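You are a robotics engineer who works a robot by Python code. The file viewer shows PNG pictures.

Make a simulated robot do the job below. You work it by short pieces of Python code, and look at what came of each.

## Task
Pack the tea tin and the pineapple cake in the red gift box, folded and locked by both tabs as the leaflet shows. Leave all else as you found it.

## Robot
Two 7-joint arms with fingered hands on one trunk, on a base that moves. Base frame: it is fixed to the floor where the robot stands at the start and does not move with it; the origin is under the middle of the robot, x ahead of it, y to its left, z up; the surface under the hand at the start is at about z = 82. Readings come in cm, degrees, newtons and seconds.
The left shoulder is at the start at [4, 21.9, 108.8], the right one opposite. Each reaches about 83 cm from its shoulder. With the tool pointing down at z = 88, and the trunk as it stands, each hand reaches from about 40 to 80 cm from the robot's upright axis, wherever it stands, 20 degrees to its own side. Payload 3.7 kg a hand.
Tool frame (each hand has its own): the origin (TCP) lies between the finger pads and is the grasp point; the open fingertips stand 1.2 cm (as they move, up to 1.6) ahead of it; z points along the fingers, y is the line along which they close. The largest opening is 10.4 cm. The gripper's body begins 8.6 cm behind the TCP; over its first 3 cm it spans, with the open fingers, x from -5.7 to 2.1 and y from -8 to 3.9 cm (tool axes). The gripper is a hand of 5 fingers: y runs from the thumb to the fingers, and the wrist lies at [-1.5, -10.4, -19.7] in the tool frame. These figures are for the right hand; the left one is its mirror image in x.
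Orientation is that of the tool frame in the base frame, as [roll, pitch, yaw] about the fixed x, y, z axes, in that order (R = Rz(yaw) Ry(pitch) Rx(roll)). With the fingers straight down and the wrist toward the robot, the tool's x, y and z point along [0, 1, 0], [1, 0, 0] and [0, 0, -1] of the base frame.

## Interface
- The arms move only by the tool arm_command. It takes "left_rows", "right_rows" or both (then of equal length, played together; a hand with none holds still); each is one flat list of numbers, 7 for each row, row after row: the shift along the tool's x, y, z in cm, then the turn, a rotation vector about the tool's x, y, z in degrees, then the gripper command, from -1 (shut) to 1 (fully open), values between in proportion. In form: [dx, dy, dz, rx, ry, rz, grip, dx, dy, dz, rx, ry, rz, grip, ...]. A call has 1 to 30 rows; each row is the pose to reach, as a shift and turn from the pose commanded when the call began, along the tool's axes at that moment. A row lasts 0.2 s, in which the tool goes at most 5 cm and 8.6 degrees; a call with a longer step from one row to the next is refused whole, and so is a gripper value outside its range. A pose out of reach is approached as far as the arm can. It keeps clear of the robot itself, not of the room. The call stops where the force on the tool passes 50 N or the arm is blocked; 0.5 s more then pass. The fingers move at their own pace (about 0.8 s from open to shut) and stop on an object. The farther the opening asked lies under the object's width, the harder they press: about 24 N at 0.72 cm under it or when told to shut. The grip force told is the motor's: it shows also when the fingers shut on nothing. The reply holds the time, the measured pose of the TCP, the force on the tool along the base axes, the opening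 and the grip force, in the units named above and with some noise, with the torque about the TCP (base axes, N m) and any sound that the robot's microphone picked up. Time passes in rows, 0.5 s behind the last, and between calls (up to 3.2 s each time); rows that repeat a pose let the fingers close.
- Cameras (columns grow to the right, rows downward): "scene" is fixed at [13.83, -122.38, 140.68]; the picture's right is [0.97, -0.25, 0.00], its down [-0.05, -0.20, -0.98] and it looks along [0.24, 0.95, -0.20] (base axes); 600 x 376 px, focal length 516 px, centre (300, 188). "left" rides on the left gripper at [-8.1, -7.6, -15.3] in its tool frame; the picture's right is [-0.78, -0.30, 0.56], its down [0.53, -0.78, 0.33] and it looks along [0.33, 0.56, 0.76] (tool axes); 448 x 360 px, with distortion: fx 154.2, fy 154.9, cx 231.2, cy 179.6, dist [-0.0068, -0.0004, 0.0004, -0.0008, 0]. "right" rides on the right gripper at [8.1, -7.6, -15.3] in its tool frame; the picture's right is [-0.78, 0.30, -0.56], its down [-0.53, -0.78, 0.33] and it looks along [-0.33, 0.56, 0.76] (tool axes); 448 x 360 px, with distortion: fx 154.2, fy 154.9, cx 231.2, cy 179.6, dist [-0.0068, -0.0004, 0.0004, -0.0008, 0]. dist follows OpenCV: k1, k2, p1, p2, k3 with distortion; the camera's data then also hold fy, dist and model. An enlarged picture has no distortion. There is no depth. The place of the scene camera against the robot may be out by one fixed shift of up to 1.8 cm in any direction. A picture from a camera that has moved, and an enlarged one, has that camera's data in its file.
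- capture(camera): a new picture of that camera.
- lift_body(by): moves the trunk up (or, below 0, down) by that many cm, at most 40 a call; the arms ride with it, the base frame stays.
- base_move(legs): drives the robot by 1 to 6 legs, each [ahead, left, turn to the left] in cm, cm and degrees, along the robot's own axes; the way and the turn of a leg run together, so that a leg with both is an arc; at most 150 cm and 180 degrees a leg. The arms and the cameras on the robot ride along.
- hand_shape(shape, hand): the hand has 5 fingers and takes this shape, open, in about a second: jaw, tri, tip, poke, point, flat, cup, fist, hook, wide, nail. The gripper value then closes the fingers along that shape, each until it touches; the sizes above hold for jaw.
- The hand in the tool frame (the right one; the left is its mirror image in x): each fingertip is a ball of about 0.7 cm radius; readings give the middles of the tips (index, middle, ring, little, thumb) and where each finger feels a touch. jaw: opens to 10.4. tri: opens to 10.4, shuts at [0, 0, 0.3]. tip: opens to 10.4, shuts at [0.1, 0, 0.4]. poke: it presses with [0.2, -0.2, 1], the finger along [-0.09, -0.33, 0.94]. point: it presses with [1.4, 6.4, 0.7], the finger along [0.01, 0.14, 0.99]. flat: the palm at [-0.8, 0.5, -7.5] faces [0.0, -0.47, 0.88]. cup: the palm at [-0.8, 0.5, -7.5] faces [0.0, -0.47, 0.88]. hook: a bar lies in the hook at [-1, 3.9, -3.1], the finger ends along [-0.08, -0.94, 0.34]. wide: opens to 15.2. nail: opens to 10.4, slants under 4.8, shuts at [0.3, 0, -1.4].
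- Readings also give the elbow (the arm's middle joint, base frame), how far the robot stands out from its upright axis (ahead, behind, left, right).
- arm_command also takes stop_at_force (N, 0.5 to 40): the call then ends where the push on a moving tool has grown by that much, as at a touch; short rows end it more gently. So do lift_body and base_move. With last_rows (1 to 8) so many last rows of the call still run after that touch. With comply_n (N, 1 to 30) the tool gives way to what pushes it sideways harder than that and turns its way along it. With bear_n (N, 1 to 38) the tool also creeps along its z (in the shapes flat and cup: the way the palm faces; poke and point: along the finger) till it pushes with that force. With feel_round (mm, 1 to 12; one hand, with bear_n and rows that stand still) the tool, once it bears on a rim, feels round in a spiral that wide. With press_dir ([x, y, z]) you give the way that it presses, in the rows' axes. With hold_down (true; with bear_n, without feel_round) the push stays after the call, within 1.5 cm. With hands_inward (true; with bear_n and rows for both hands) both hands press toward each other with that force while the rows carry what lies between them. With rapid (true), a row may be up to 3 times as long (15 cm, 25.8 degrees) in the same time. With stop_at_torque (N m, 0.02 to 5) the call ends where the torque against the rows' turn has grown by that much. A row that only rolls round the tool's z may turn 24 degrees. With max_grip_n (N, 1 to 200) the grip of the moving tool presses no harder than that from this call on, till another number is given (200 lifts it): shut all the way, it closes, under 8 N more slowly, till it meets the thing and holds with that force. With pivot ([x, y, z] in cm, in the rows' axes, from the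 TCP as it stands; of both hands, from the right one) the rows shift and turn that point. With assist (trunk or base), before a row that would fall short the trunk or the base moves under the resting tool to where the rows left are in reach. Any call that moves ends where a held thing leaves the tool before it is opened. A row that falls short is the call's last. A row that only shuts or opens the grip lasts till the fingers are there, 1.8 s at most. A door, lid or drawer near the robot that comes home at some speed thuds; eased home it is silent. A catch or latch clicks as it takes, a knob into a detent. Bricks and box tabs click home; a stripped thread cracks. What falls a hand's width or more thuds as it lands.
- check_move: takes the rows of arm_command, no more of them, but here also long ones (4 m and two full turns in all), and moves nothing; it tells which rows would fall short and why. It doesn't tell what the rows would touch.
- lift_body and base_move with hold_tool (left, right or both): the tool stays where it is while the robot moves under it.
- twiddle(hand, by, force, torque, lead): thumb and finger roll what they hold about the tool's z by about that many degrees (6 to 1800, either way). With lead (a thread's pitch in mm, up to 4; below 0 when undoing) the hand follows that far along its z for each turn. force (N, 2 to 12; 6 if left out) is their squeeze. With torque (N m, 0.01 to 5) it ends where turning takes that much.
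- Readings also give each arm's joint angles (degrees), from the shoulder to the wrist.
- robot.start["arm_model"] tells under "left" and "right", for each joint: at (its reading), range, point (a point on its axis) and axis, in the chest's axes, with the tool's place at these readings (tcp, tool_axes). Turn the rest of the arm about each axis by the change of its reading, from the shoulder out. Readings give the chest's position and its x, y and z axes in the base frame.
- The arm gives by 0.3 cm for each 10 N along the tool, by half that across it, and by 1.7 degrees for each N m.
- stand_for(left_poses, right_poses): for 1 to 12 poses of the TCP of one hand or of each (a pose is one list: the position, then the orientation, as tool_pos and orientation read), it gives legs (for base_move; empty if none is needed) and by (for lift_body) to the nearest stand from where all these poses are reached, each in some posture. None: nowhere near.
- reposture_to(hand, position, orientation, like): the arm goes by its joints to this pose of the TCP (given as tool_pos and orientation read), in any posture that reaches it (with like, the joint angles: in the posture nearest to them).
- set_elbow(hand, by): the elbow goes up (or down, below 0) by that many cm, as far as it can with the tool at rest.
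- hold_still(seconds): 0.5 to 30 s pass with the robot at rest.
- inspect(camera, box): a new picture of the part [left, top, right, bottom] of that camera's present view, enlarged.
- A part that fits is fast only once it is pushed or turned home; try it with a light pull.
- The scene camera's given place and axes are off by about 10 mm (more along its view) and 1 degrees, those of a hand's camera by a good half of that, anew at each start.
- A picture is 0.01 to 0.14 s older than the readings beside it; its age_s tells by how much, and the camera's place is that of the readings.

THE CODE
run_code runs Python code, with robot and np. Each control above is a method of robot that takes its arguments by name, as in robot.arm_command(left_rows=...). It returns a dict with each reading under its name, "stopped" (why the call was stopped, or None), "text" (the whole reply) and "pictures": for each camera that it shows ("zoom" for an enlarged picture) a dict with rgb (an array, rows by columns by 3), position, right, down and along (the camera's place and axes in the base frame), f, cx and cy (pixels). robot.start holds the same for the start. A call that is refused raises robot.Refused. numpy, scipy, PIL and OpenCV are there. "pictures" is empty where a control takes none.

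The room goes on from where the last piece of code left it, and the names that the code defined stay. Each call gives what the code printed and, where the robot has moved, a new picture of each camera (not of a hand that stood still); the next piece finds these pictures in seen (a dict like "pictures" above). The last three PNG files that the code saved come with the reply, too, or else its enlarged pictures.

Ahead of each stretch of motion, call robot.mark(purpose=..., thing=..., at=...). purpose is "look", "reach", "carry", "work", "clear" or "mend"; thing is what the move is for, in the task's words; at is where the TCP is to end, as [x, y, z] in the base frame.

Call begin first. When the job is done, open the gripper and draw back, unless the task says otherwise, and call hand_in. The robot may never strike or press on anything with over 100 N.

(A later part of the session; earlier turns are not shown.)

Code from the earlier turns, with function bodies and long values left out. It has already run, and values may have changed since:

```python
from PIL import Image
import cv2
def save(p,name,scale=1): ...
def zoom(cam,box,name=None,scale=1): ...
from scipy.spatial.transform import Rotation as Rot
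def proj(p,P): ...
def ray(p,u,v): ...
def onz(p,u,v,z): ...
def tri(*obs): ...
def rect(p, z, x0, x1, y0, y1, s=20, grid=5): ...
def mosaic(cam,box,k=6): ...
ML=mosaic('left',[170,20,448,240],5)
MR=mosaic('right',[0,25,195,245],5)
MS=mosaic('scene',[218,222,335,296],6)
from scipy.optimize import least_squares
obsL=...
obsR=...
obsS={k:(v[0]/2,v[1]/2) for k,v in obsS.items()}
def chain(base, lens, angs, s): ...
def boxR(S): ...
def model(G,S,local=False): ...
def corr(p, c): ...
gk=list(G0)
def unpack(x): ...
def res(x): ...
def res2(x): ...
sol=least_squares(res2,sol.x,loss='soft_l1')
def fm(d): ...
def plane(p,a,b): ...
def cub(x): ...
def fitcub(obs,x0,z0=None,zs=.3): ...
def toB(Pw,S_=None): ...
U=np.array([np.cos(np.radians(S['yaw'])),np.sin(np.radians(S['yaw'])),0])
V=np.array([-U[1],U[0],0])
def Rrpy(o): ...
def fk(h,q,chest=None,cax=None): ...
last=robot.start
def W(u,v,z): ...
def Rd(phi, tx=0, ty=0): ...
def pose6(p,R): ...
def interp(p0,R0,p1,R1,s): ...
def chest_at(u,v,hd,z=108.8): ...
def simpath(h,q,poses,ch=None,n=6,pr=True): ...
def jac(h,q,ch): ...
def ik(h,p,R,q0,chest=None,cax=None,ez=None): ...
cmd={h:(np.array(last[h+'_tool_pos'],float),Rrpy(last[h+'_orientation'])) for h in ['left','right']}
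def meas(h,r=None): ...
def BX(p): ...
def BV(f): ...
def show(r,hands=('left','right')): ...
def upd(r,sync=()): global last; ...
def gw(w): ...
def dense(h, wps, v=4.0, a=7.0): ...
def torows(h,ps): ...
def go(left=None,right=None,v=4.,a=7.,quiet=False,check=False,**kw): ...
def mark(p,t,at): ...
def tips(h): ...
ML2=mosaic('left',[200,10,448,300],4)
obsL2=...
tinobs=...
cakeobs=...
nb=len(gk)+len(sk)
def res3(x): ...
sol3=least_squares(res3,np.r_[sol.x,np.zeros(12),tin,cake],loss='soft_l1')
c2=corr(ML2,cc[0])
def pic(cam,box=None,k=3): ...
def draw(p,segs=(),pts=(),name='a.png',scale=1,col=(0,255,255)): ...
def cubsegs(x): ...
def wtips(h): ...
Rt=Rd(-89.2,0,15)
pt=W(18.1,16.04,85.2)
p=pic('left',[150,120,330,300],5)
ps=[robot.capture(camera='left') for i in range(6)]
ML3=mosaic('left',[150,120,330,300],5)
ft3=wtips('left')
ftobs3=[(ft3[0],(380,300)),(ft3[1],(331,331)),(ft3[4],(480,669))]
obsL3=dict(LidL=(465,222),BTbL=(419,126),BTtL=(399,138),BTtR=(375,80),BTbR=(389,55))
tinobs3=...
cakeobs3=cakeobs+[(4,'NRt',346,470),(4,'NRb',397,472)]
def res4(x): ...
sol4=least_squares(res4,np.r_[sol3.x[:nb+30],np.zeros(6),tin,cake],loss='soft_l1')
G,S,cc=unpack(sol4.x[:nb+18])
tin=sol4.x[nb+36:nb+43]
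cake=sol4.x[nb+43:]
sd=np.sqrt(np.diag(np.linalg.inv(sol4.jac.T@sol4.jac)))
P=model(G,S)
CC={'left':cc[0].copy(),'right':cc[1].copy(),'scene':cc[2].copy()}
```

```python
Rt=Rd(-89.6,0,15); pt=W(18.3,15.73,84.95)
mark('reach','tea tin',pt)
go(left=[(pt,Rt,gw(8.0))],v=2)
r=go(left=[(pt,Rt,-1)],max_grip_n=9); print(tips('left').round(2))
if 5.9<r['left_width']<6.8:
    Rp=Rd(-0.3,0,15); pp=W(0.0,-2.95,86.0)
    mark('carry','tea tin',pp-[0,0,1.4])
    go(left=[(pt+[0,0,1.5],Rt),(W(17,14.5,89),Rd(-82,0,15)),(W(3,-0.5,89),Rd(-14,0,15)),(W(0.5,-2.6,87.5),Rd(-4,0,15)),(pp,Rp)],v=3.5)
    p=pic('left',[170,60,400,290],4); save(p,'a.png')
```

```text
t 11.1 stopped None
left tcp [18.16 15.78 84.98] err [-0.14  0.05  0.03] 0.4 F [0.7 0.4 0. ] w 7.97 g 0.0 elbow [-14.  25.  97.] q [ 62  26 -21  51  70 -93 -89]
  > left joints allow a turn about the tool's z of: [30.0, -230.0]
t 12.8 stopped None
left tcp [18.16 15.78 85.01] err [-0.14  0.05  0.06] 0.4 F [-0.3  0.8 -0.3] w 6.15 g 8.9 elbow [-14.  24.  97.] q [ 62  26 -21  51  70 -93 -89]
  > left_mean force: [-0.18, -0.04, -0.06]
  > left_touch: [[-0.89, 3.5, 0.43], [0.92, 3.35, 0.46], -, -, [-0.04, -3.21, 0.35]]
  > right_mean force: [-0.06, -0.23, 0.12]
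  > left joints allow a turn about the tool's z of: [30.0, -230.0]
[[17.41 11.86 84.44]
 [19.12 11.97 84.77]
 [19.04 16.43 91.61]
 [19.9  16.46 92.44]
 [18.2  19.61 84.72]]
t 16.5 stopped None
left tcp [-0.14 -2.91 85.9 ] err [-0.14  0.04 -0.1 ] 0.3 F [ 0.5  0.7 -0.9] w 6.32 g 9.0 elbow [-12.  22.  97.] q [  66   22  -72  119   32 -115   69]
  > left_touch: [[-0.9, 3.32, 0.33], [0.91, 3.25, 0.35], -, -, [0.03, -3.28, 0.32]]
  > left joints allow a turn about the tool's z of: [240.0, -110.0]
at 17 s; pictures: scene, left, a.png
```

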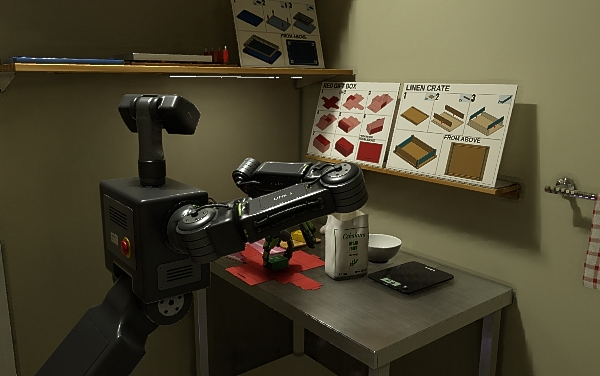

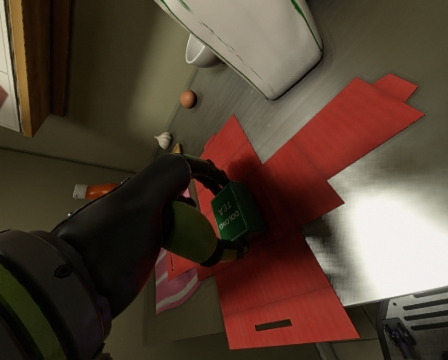

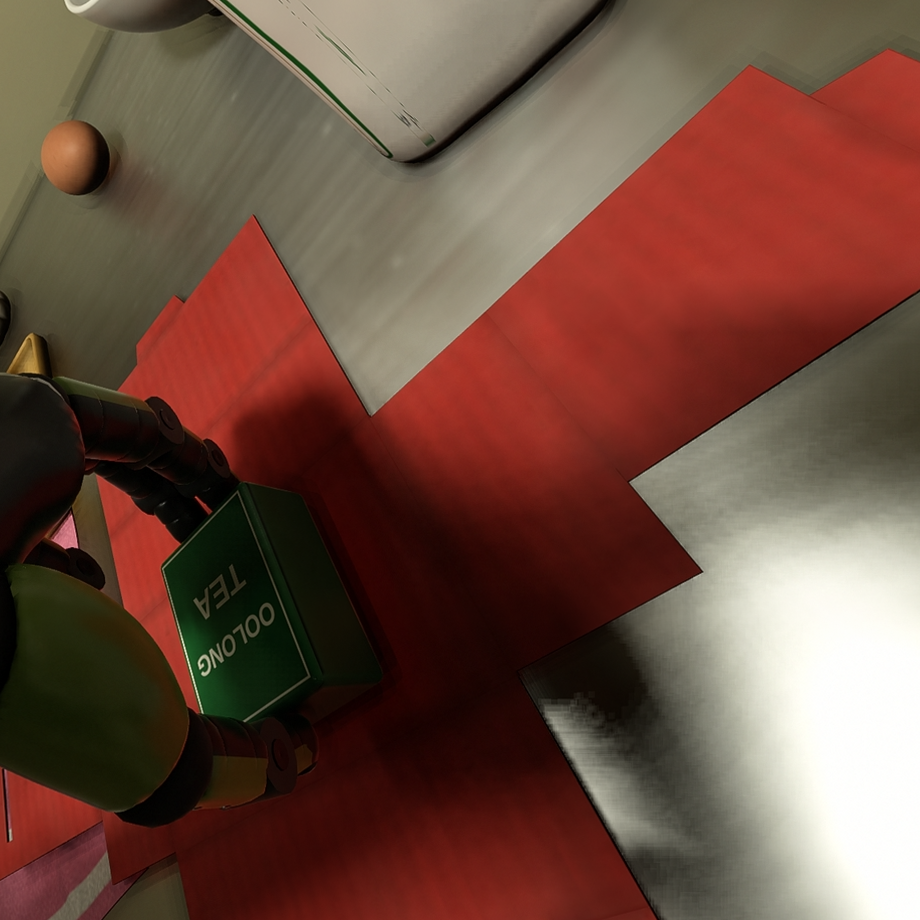

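```python
ML4=p
def fitpose(p,ob,dims,x0,prior=None):
    def f(x):
        o=cub(np.r_[x,dims]); r=np.concatenate([proj(p,o[k])[0]-(u,v) for k,u,v in ob])
        return np.r_[r,(x[2]-x0[2])*(prior or 0)]
    s=least_squares(f,x0); print(BX(s.x[:3]).round(2),round(s.x[3]-23.48,1),s.fun.round(1)); return s.x
x=fitpose(p,[('NRt',241,481),('NLt',322,683),('FRt',161,563),('NRb',302,496),('NLb',385,678)],tin[4:],[*W(0,-3,84),113.])
for k,uv in dict(FBR=(372,416),FFR=(519,670),RWF=(703,571),RWN=(629,481),RFB=(750,65),LidR=(255,214)).items(): print(k,BX(onz(p,*uv,P[k][2])).round(2),BX(P[k]).round(2))
mark('carry','tea tin',W(0,-2.95,84.6))
r=go(left=[(W(0.0,-2.95,84.2),Rp)],v=.45,stop_at_force=2.5)
```

```text
[-8.000e-02 -2.930e+00  8.387e+01] 90.2 [ 3.  -0.9  0.1 -1.1 -0.6  2.2 -1.2 -1.6 -1.3  1.6 -0. ]
FBR [ 4.49 -8.3  82.55] [ 4.45 -8.01 82.55]
FFR [-4.43 -8.28 82.52] [-4.48 -7.97 82.52]
RWF [ -4.44 -12.95  82.48] [ -4.5  -12.72  82.48]
RWN [ -1.98 -12.98  82.49] [ -2.04 -12.73  82.49]
RFB [  4.46 -20.54  82.51] [  4.4  -20.37  82.51]
LidR [17.19 -8.32 82.56] [17.29 -8.06 82.56]
t 18.0 stopped stopped in row 4 (left hand): the force on the tool changed by as much as was asked; the commanded pose now lies on the row's line, as far along as the tool got
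left tcp [ 0.1  -2.95 84.63] err [0. 0. 0.] 0.0 F [ 0.4  0.2 -0.1] w 6.32 g 9.3 elbow [-12.  22.  99.] q [  69   24  -77  118   34 -112   73]
  > left_touch: [[-0.76, 3.28, 0.39], [0.87, 3.26, 0.44], -, -, [-0.02, -3.31, 0.43]]
  > left joints allow a turn about the tool's z of: [240.0, -110.0]
  > stopped in row 4 (left hand): the force on the tool changed by as much as was asked; the commanded pose now lies on the row's line, as far along as the tool got
at 18 s; pictures: scene, left
```

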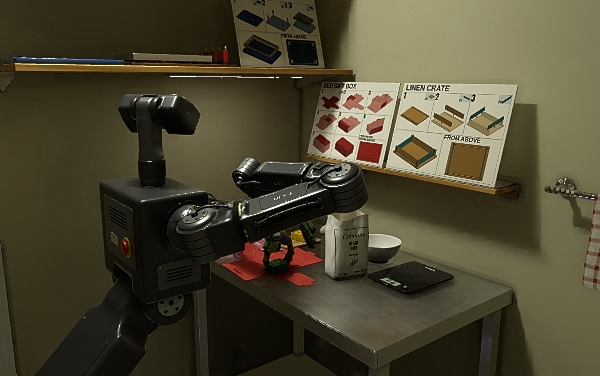

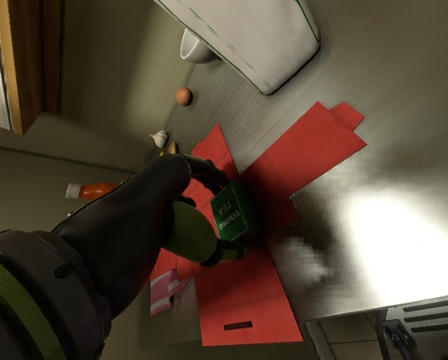

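```python
Rc=Rd(-76.4,0,22); pc=W(25.5,16.73,84.95)
q=simpath('left',np.array(last['left_joint angles']),[(pc,Rc),(W(0,2.2,84.6),Rd(0,0,22))])
p0,R0=cmd['left']
mark('clear','tea tin',p0+[0,0,4])
go(left=[(p0,R0,gw(8.0))],quiet=True)
wp=[(p0+[0,0,2],R0),(W(2,-1,89),Rd(-8,0,16)),(W(22,14,90),Rd(-69,0,21)),(pc+[0,0,3],Rc)]
go(left=wp+[(pc,Rc)],check=True)
mark('reach','pineapple cake',pc)
go(left=wp)
p=pic('left',[150,120,330,300],5); draw(p,cubsegs(cake),wtips('left'))
```

```text
[ 77.  29. -63.  35. 100. -65. -88.] err 0.0 elbow [-12.  25. 103.] wrist [ 17.  26. 104.] max v 33
[  69.   29.  -78.  121.   33. -114.   68.] err 0.0 elbow [-13.  25.  99.] wrist [-10.  -3. 103.] max v 34
15 rows every row is in reach
left fingertips at the last pose, as now bent (base frame): [[61.7, 53.3, 84.2], [63.1, 54.3, 84.9], [59.1, 58.1, 91.3], [59.7, 58.7, 92.1], [56.6, 61.3, 84.6]]
t 22.9 stopped None
left tcp [25.43 16.76 87.8 ] err [-0.07  0.03 -0.15] 0.4 F [0.4 0.  0.1] w 8.3 g 0.0 elbow [-13.  26. 105.] q [ 80  31 -64  38 100 -66 -84]
  > left joints allow a turn about the tool's z of: [10.0, -180.0]
at 23 s; pictures: scene, left, a.png
```

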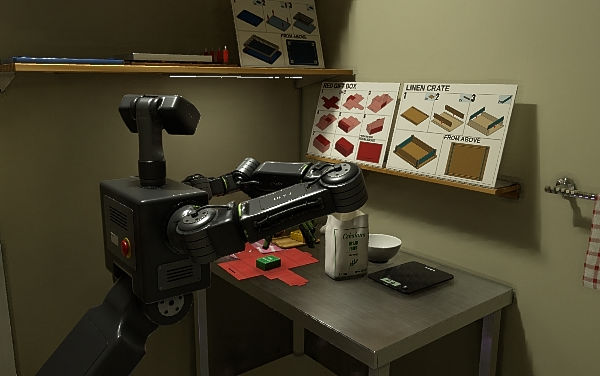

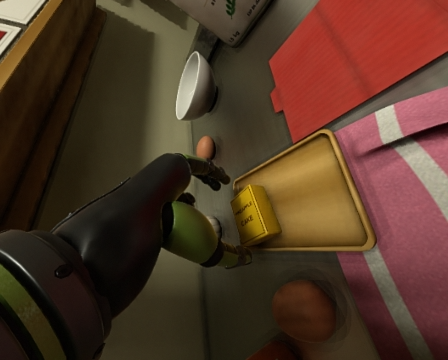

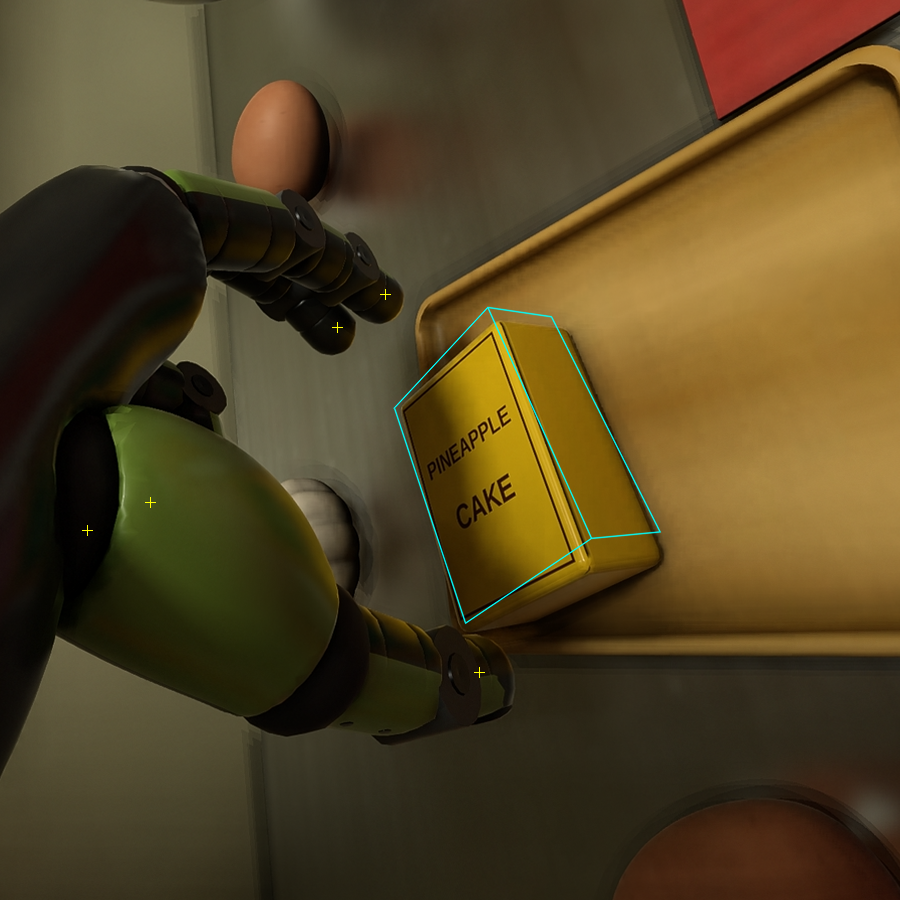

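```python
ML5=p
cams=[corr(ML,cc[0]),None,corr(MS,cc[2]),corr(ML2,cc[0]),corr(ML3,cc[0]),p]
ob=[(cams[i],k,u,v,1.5) for i,k,u,v in cakeobs3+[(5,'NRt',499,320),(5,'FRt',396,410),(5,'FLt',466,629),(5,'NLt',591,568),(5,'NRb',571,329),(5,'NLb',666,564)]]
cake2=fitcub(ob,cake); print(BX(cake2[:3]))
cake3=fitcub(ob[-6:],cake,82.92,.01); print(BX(cake3[:3]))
draw(p,cubsegs(cake3),wtips('left'))
```

```text
[59.9  57.73 82.54 33.73  4.9   6.67  2.57] [ 1.9  0.   1.9  2.9 -5.5  6.2 -2.2  3.6  0.4  0.   2.1  1.3 -1.2  3.2
  1.4  1.   0.3  4.2 -1.9  4.2 -1.4  2.2  2.4  2.8  6.6  3.2 -3.1 -2.9
  1.6 -2.7 -1.5  2.3  0.2 -2.5 -6.4 -2.7 -1.7 -5.8]
[25.87300695 16.95820473 82.53809756]
[59.35 57.73 82.92 32.45  4.74  6.34  2.62] [-0.   0.4  3.2 -1.6 -2.5  2.3  0.1  0.9 -1.   0.7  0.5 -2.9 -0. ]
[25.3627924  17.17304435 82.92      ]
at 23 s; pictures: a.png
```

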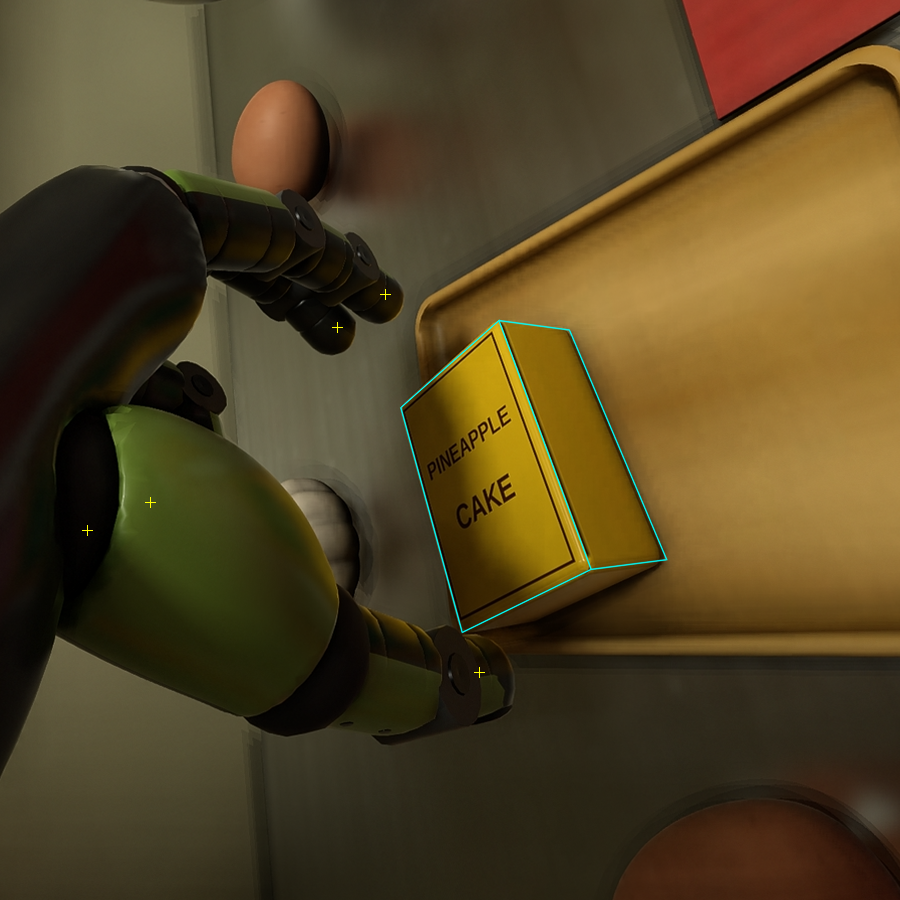

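```python
Rc=Rd(-81,0,22); pc=W(25.25,17.12,85.0)
mark('reach','pineapple cake',pc)
go(left=[(pc,Rc,gw(8.0))],v=1.6,quiet=True)
r=go(left=[(pc,Rc,-1)],max_grip_n=7); print(tips('left').round(2))
if 5.9<r['left_width']<6.8:
    Rp=Rd(-0.3,0,22); pp=W(0.0,2.4,86.2)
    mark('carry','pineapple cake',pp-[0,0,1.4])
    go(left=[(pc+[0,0,1.5],Rc),(W(23.5,16,89),Rd(-74,0,22)),(W(3,4.5,89),Rd(-14,0,22)),(W(0.5,2.9,87.8),Rd(-3,0,22)),(pp,Rp)],v=3.5)
    p=pic('left',[170,60,400,290],4); save(p,'a.png')
    q=pic('right',[0,25,200,245],4); save(q,'b.png')
```

```text
t 25.4 stopped None
left tcp [25.2  17.28 84.89] err [-0.05  0.16 -0.11] 0.4 F [ 0.3  0.5 -0.4] w 6.49 g 7.0 elbow [-12.  25. 104.] q [ 78  28 -62  32 102 -68 -94]
  > left_mean force: [0.17, -0.13, 0.07]
  > left_touch: [[-0.85, 3.05, 0.33], [0.93, 3.18, 0.39], -, -, [-0.03, -3.54, 0.34]]
  > right_mean force: [-0.27, -0.06, 0.08]
  > left joints allow a turn about the tool's z of: [0.0, -40.0]
[[25.1  13.64 84.23]
 [26.76 13.9  84.87]
 [25.31 18.04 91.09]
 [26.   18.2  92.05]
 [24.75 21.46 84.56]]
t 28.8 stopped None
left tcp [6.000e-02 2.180e+00 8.634e+01] err [ 0.06 -0.22  0.14] 0.4 F [0.3 1.2 5.1] w 6.17 g 7.2 elbow [-12.  25. 104.] q [  80   30  -87  121   42 -110   76]
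  > left_touch: [[-0.82, 3.04, 0.43], [0.9, 3.0, 0.41], -, -, [0.15, -3.61, 0.34]]
  > left joints allow a turn about the tool's z of: [240.0, -110.0]
at 29 s; pictures: scene, left, a.png, b.png
```

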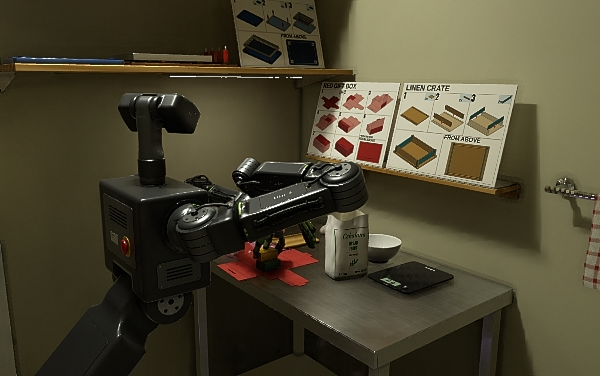

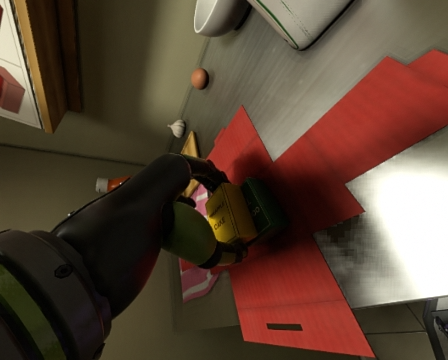

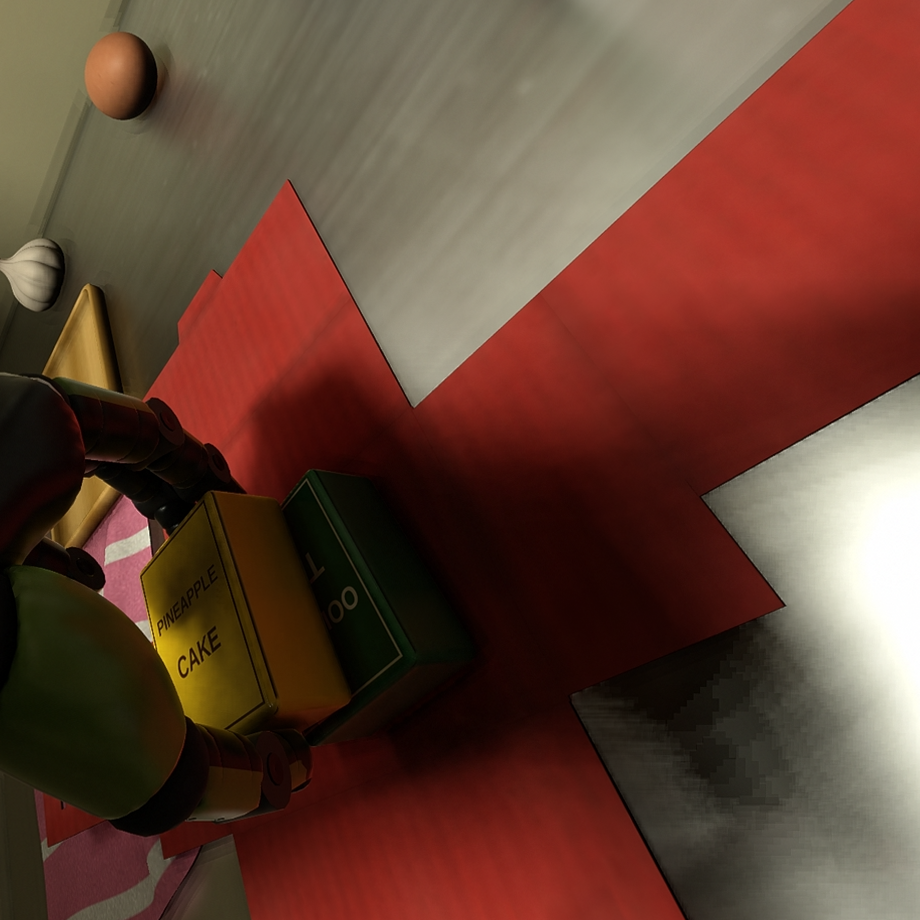

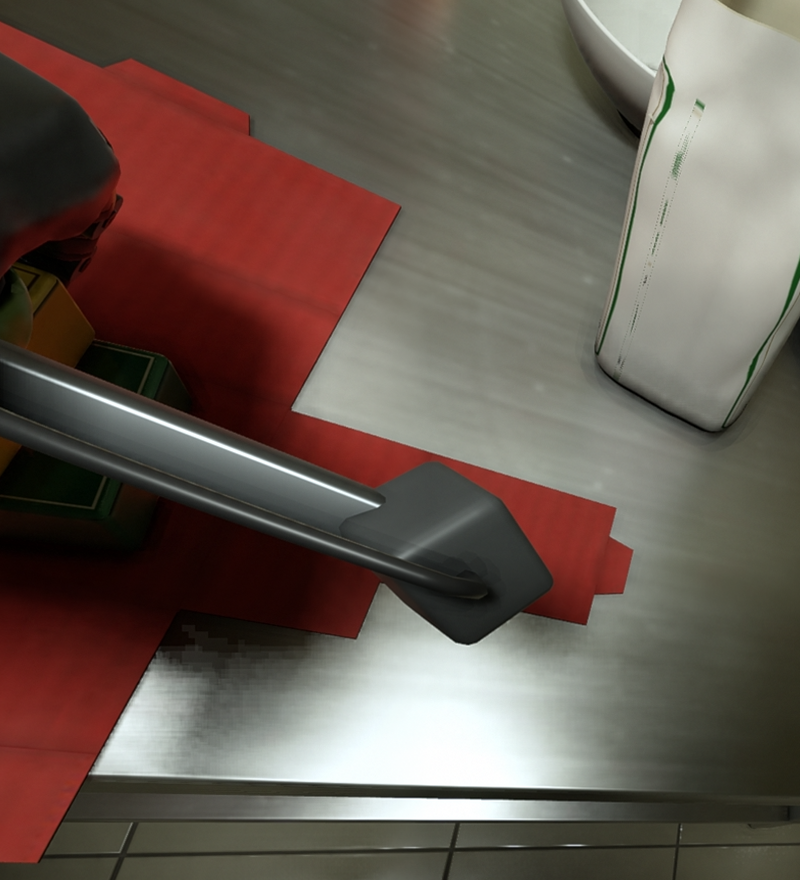

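```python
def cub6(x,dims):
    R=Rot.from_rotvec(np.radians(x[3:6])).as_matrix(); B=np.stack([U,V,[0,0,1]],1); Rz=Rot.from_euler('z',90,degrees=True).as_matrix(); o={}
    for n1,s1 in [('N',-1),('F',1)]:
        for n2,s2 in [('L',1),('R',-1)]:
            for n3,s3 in [('t',1),('b',-1)]:
                o[n1+n2+n3]=W(*x[:3])+B@R@Rz@(np.array([s1,s2,s3])*np.array(dims)/2)
    return o
def fit6(p,ob,dims,x0):
    s=least_squares(lambda x:np.concatenate([proj(p,cub6(x,dims)[k])[0]-(u,v) for k,u,v in ob]),x0); print(s.x.round(2),s.fun.round(1)); return s.x
xc=fit6(p,[('NRt',211,489),('NLt',276,709),('FRt',139,571),('NRb',277,498),('NLb',352,701)],tin[4:],[0,2,85,0,0,0])
print({k:BX(v).round(2).tolist() for k,v in cub6(xc,tin[4:]).items()})
xt=fitpose(p,[('NRt',311,468),('NLt',417,665),('NRb',376,477),('NLb',473,661)],tin[4:],[*W(0,-3,82.6),113.],10)
for k,uv in dict(FBR=(413,407),FFR=(569,696),RWF=(786,605),RWN=(701,496),LidR=(290,180)).items(): print(k,BX(onz(p,*uv,P[k][2])).round(2),BX(P[k]).round(2))
print(tips('left').round(2))
```

```text
[-0.23  2.74 86.69  1.3   0.5  -2.06] [-0.4 -0.4  0.2  0.3  0.   0.1  0.5  0.4 -0.4 -0.4]
{'NLt': [-3.52, 0.43, 87.93], 'NLb': [-3.55, 0.49, 85.39], 'NRt': [2.91, 0.2, 87.87], 'NRb': [2.89, 0.26, 85.34], 'FLt': [-3.35, 5.22, 88.04], 'FLb': [-3.37, 5.28, 85.5], 'FRt': [3.08, 4.99, 87.98], 'FRb': [3.06, 5.04, 85.44]}
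[-0.44  0.93 82.52] 91.7 [ 3.4 -0.4 -2.9  1.2 -3.8 -0.   3.1 -1.  -0.8]
FBR [ 3.61 -3.88 82.55] [ 4.45 -8.01 82.55]
FFR [-5.32 -3.32 82.52] [-4.48 -7.97 82.52]
RWF [-5.58 -8.01 82.48] [ -4.5  -12.72  82.48]
RWN [-3.14 -8.17 82.49] [ -2.04 -12.73  82.49]
LidR [16.11 -4.65 82.56] [17.29 -8.06 82.56]
[[ 3.57  1.66 85.7 ]
 [ 3.64  3.17 86.31]
 [-0.47  2.1  93.33]
 [-0.55  3.01 94.25]
 [-4.01  2.43 86.1 ]]
at 29 s; pictures: none, as the robot has not moved
```

```python
MS2=pic('scene',[205,215,335,296],6); save(MS2,'a.png',1.8)
ML6=pic('left',[160,180,330,360],6); save(ML6,'b.png')
```

```text
at 29 s; pictures: a.png, b.png
```

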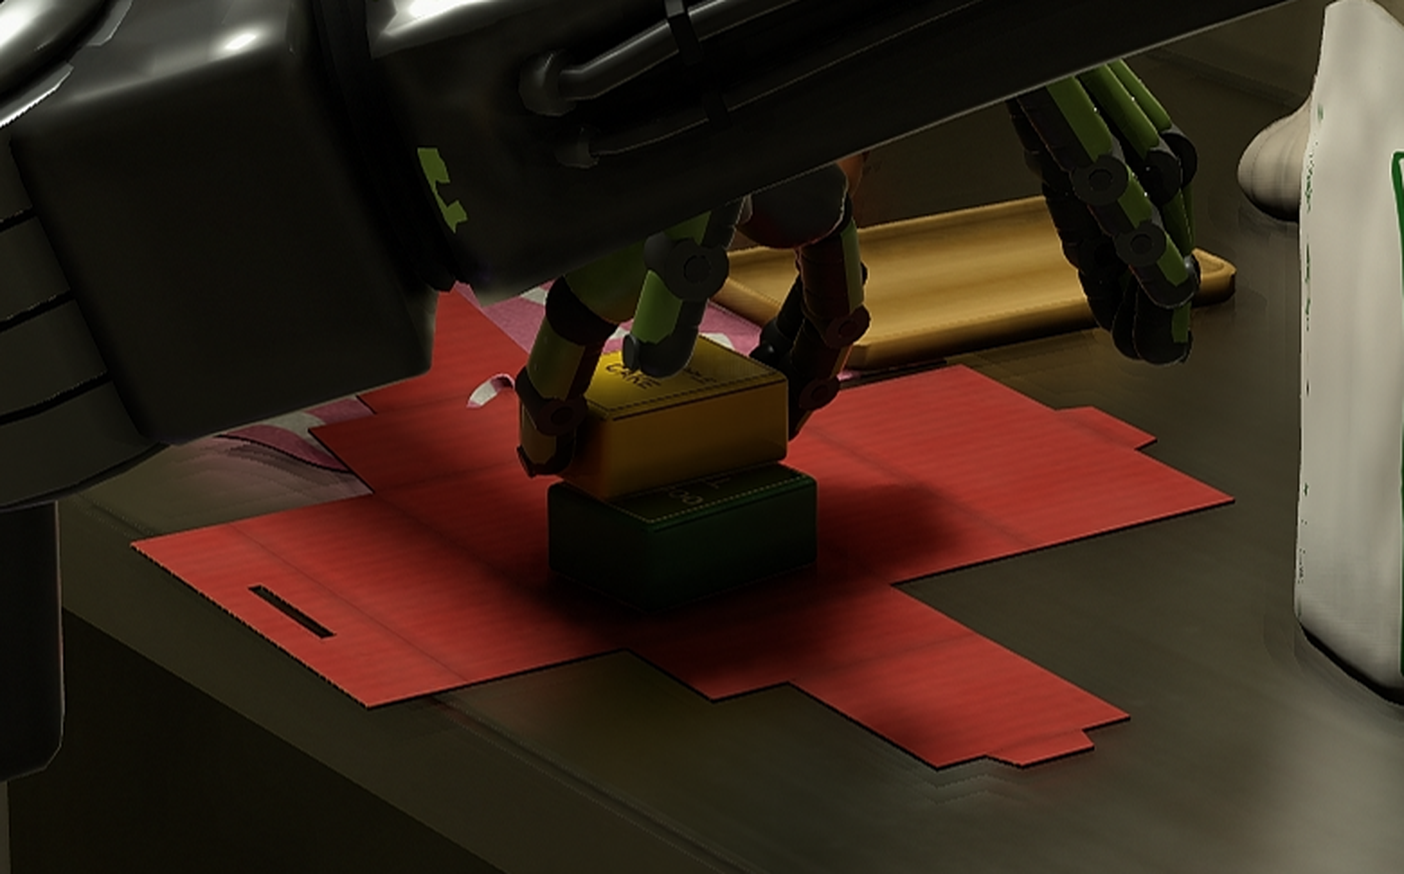

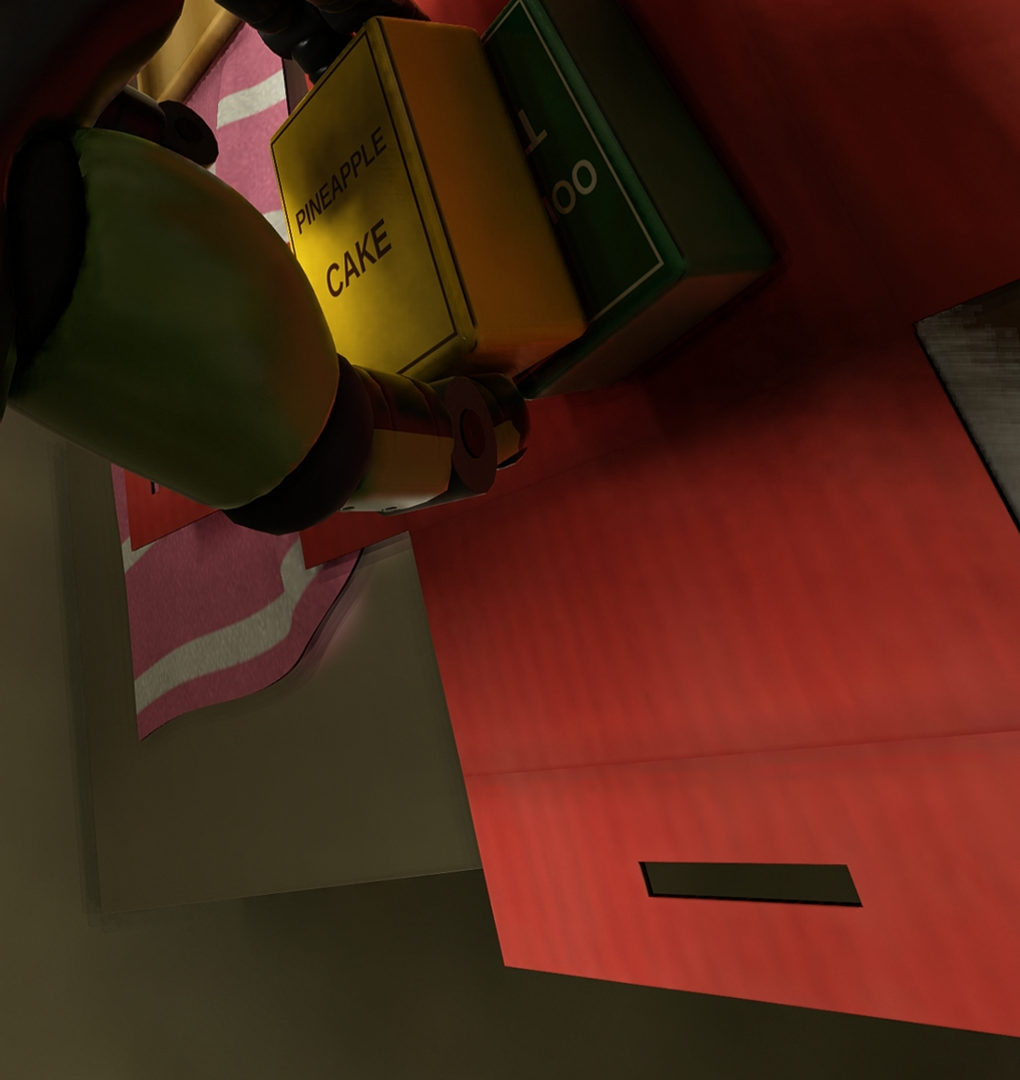

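```python
def campose(h,p,R):
    sx=-1 if h=='left' else 1
    c=dict(position=p+R@np.array([8.1*sx,-7.6,-15.3]),f=154.2,fy=154.9,cx=231.2,cy=179.6,dist=np.array([-0.0068,-0.0004,0.0004,-0.0008,0.]))
    p0,R0=np.array(robot.start[h+'_tool_pos']),Rrpy(robot.start[h+'_orientation'])
    for k in ['right','down','along']: c[k]=R@R0.T@np.array(robot.start['pictures'][h][k])
    return corr(c,CC[h])
c=campose('left',W(-.14,-2.91,85.9),Rd(-.3,0,15)); print('t16.5',[BX(onz(c,*uv,82.55)).round(1) for uv in [(359,337),(425,115),(234,114)]])
c=campose('left',W(.1,-2.95,84.63),Rd(-.3,0,15)); print('t18',[BX(onz(c,*uv,82.55)).round(1) for uv in [(302,342),(367,143),(220,124)]])
c=campose('left',W(25.43,16.76,87.8),Rd(-76.4,0,22)); print('t22.9 LidL',BX(onz(c,294,143,82.8)).round(1))
c=campose('left',*meas('left')); print('t28.8',[BX(onz(c,*uv,82.55)).round(1) for uv in [(371,369),(243,105)]])
print('towel corner',BX(onz(ML6,141,742,82.5)).round(1),'table',BX(onz(ML6,100,912,82.3)).round(1))
for k,uv in dict(LipL=(505,965),FFL=(410,530),LWF=(306,569),LFF=(133,551)).items(): print(k,[BX(onz(ML6,*uv,z)).round(1) for z in (82.6,83,84)])
s2=1.8
obs=dict(LipL=(131,543),LipR=(367,708),FFL=(374,493),FFR=(627,649),LWF=(309,429),LWN=(376,412),RWF=(713,700),RWN=(790,682),RFF=(936,768),RFB=(1129,716),FBR=(891,583),LidR=(1235,499),LidL=(960,364))
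def fitS(views,S0,free,prior={},pr=True):
    def f(x):
        S_=dict(S0); S_.update(zip(free,x)); P_=model(G,S_); r=[]
        for p,o,sg in views:
            ks=list(o); r+=list(((proj(p,[P_[k] for k in ks])-np.array([o[k] for k in ks]))/sg).ravel())
        for k,(m,s) in prior.items(): r.append((S_[k]-m)/s)
        return r
    s=least_squares(f,[S0[k] for k in free],loss='soft_l1'); S_=dict(S0); S_.update(zip(free,s.x))
    if pr: print(' '.join('%s=%.2f'%(k,S_[k]) for k in free),'| centre',BX([S_['x'],S_['y'],S_['z']]).round(2),'turn %.1f'%(S_['yaw']-23.48),'rms %.1f max %.1f'%(np.sqrt(np.mean(s.fun**2)),np.abs(s.fun).max()))
    return S_
S1=fitS([(MS2,{k:(u/s2,v/s2) for k,(u,v) in obs.items()},1),(ML6,dict(LipL=(505,965),FFL=(410,530),LWF=(306,569),LFF=(133,551),FFR=(914,324)),3),(p,dict(FBR=(413,407),FFR=(569,696),RWF=(786,605),RWN=(701,496),LidR=(290,180)),2)],S,['x','y','z','yaw','roll','pitch','lw','lf'])
print('loop',BX(onz(MS2,490/s2,400/s2,83.2)).round(1),'before',BX(onz(corr(MS,CC['scene']),488/2,398/2,83.05)).round(1))
```

```text
t16.5 [array([-12.8,  -8. ,  82.6]), array([ -2.1, -20.4,  82.6]), array([16.8, -8.1, 82.6])]
t18 [array([-12.2,  -4.1,  82.6]), array([ -1.6, -16.9,  82.6]), array([16.8, -5.4, 82.6])]
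t22.9 LidL [17.4 10.7 82.8]
t28.8 [array([-14.1,  -2.3,  82.6]), array([15.9, -4.9, 82.6])]
towel corner [-6.2 33.8 82.5] table [-11.   41.4  82.3]
LipL [array([-12.6,  12.3,  82.6]), array([-12.4,  11.7,  83. ]), array([-12.1,  10.1,  84. ])]
FFL [array([-4.4, 11.7, 82.6]), array([-4.4, 11.1, 83. ]), array([-4.6,  9.5, 84. ])]
LWF [array([-3.9, 17.6, 82.6]), array([-4. , 16.8, 83. ]), array([-4.2, 14.9, 84. ])]
LFF [array([ 0.1, 32.2, 82.6]), array([-0.1, 31. , 83. ]), array([-0.6, 28.1, 84. ])]
x=40.93 y=35.46 z=82.47 yaw=19.89 roll=0.28 pitch=-0.19 lw=8.44 lf=1.02 | centre [-0.4   4.09 82.47] turn -3.6 rms 1.0 max 2.1
loop [ 1.9 15.3 83.2] before [ 2.6 11.3 83. ]
at 29 s; pictures: none, as the robot has not moved
```

```python
Rp=Rd(-2,0,22)
mark('mend','pineapple cake',W(-0.35,6.3,85.6))
go(left=[(W(0,2.6,86.6),Rd(-.5,0,22)),(W(-0.3,6.0,86.5),Rp),(W(-0.35,6.3,86.0),Rp)],v=2)
p=pic('left',[170,60,400,290],4); save(p,'a.png')
MS3=pic('scene',[205,215,335,296],6); save(MS3,'b.png',1.8)
```

```text
t 30.0 stopped None
left tcp [-0.6   6.26 85.88] err [-0.25 -0.04 -0.12] 0.5 F [ 0.   0.  -0.5] w 6.1 g 7.2 elbow [-15.  30. 106.] q [  84   39  -92  126   43 -103   74]
  > left_touch: [[-0.86, 2.99, 0.45], [0.95, 3.06, 0.32], -, -, [-0.03, -3.59, 0.28]]
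  > left joints allow a turn about the tool's z of: [240.0, -100.0]
at 30 s; pictures: scene, left, a.png, b.png
```

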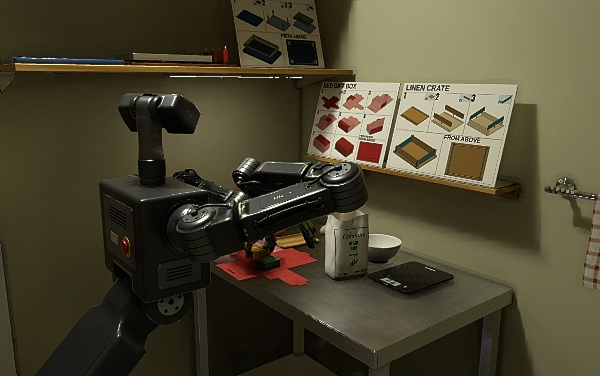

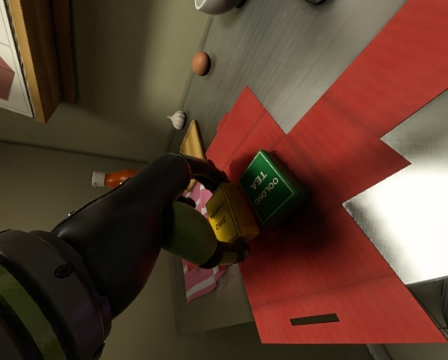

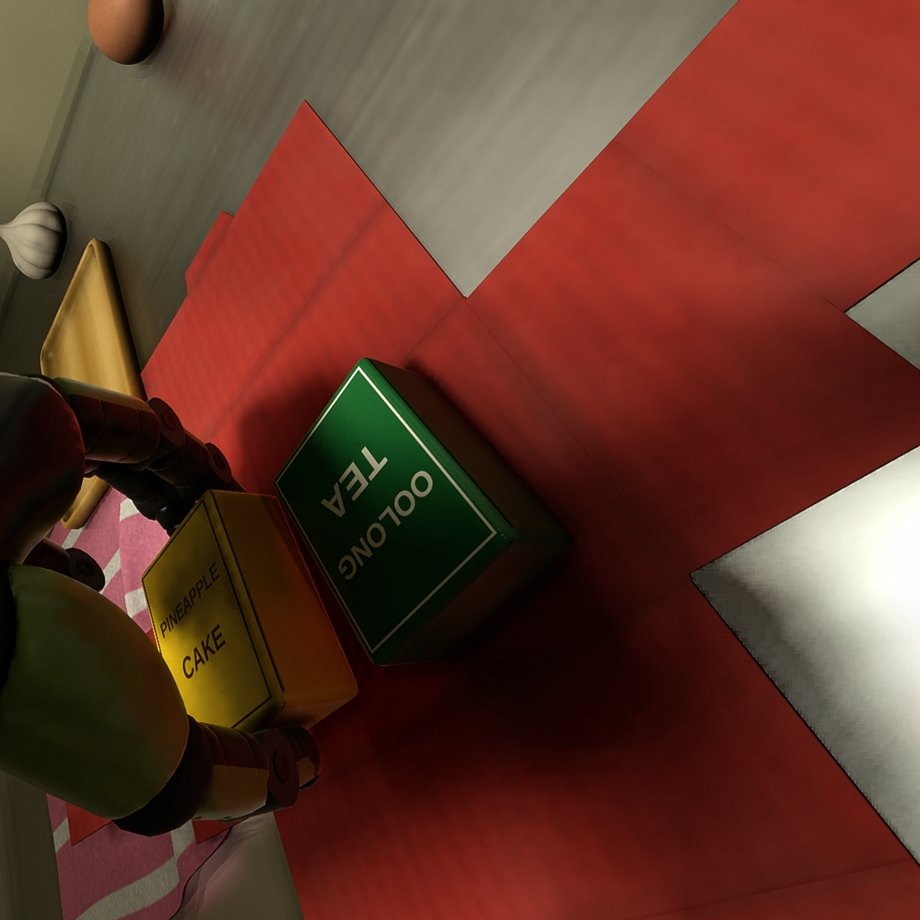

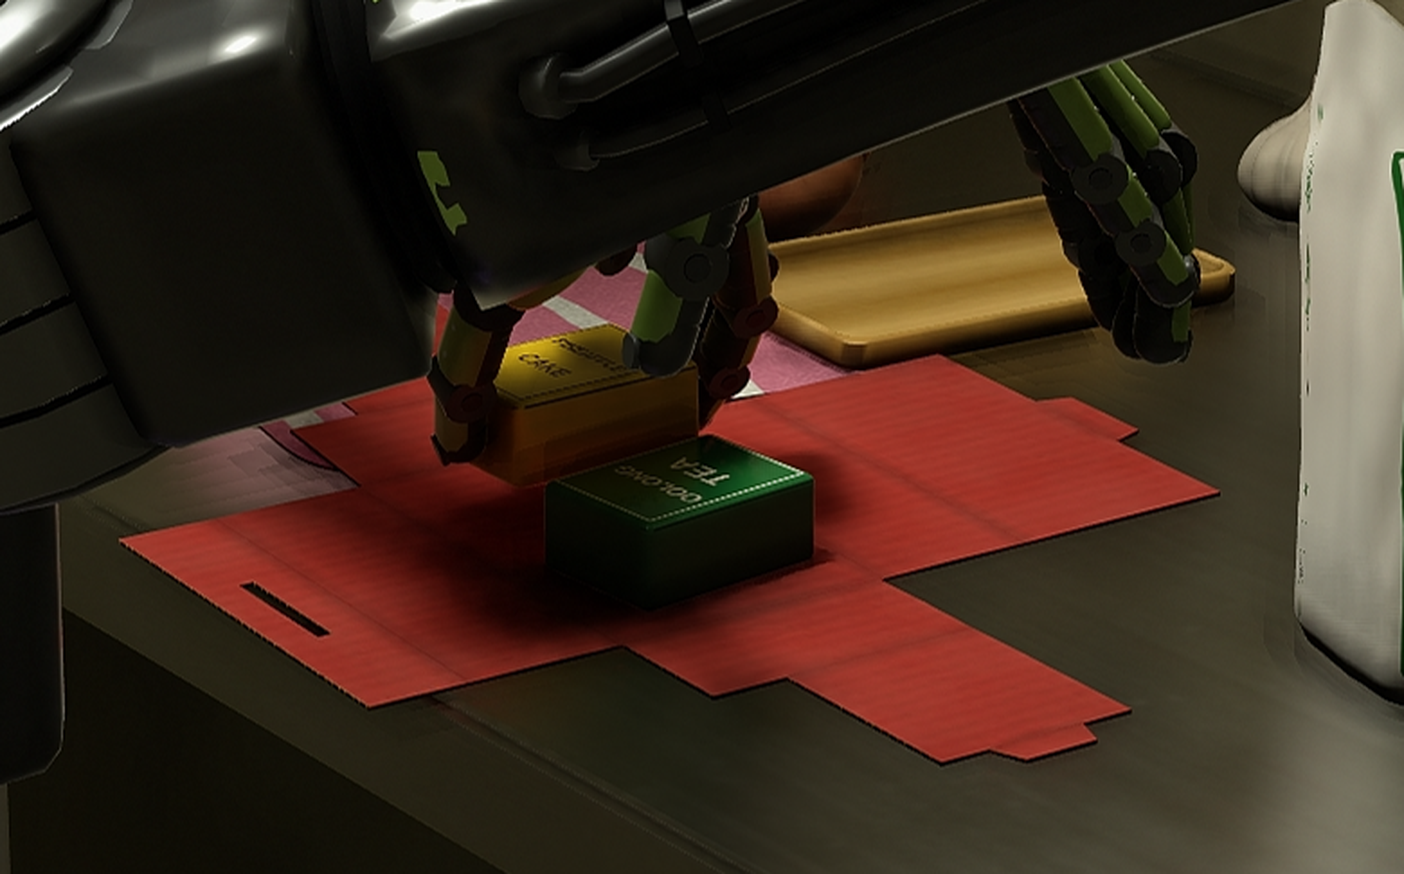

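```python
mark('carry','pineapple cake',W(-0.35,6.1,83.9))
r=go(left=[(W(-0.35,6.15,84.4),Rp,None,1),(W(-0.35,6.15,83.7),Rp,None,3)],stop_at_force=2.5)
p0,R0=cmd['left']
mark('clear','pineapple cake',p0+[0,0,4])
go(left=[(p0+[0,0,.1],R0,gw(8.4)),(p0+[0,0,.1],R0,None,2),(p0+[0,0,3.3],R0)],v=1.7)
p=pic('left',[170,60,400,290],4); save(p,'a.png')
MS3=pic('scene',[205,215,335,296],6); save(MS3,'b.png',1.8)
```

```text
t 32.1 stopped stopped in row 4 (left hand): the force on the tool changed by as much as was asked; the commanded pose now lies on the row's line, as far along as the tool got
left tcp [-0.56  6.02 83.68] err [0. 0. 0.] 0.0 F [-0.   0.4  1.1] w 6.1 g 6.6 elbow [-14.  30. 105.] q [  82   38  -94  125   40 -102   76]
  > left_touch: [[-1.01, 3.15, 0.61], [0.93, 3.0, 0.32], -, -, [-0.02, -3.6, 0.31]]
  > left joints allow a turn about the tool's z of: [240.0, -90.0]
  > stopped in row 4 (left hand): the force on the tool changed by as much as was asked; the commanded pose now lies on the row's line, as far along as the tool got
t 34.2 stopped None
left tcp [-0.49  6.25 87.09] err [0.07 0.23 0.11] 0.1 F [-0.2  0.5 -0.1] w 8.42 g 0.0 elbow [-14.  30. 107.] q [  84   39  -90  126   45 -104   73]
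  > left joints allow a turn about the tool's z of: [240.0, -100.0]
at 34 s; pictures: scene, left, a.png, b.png
```

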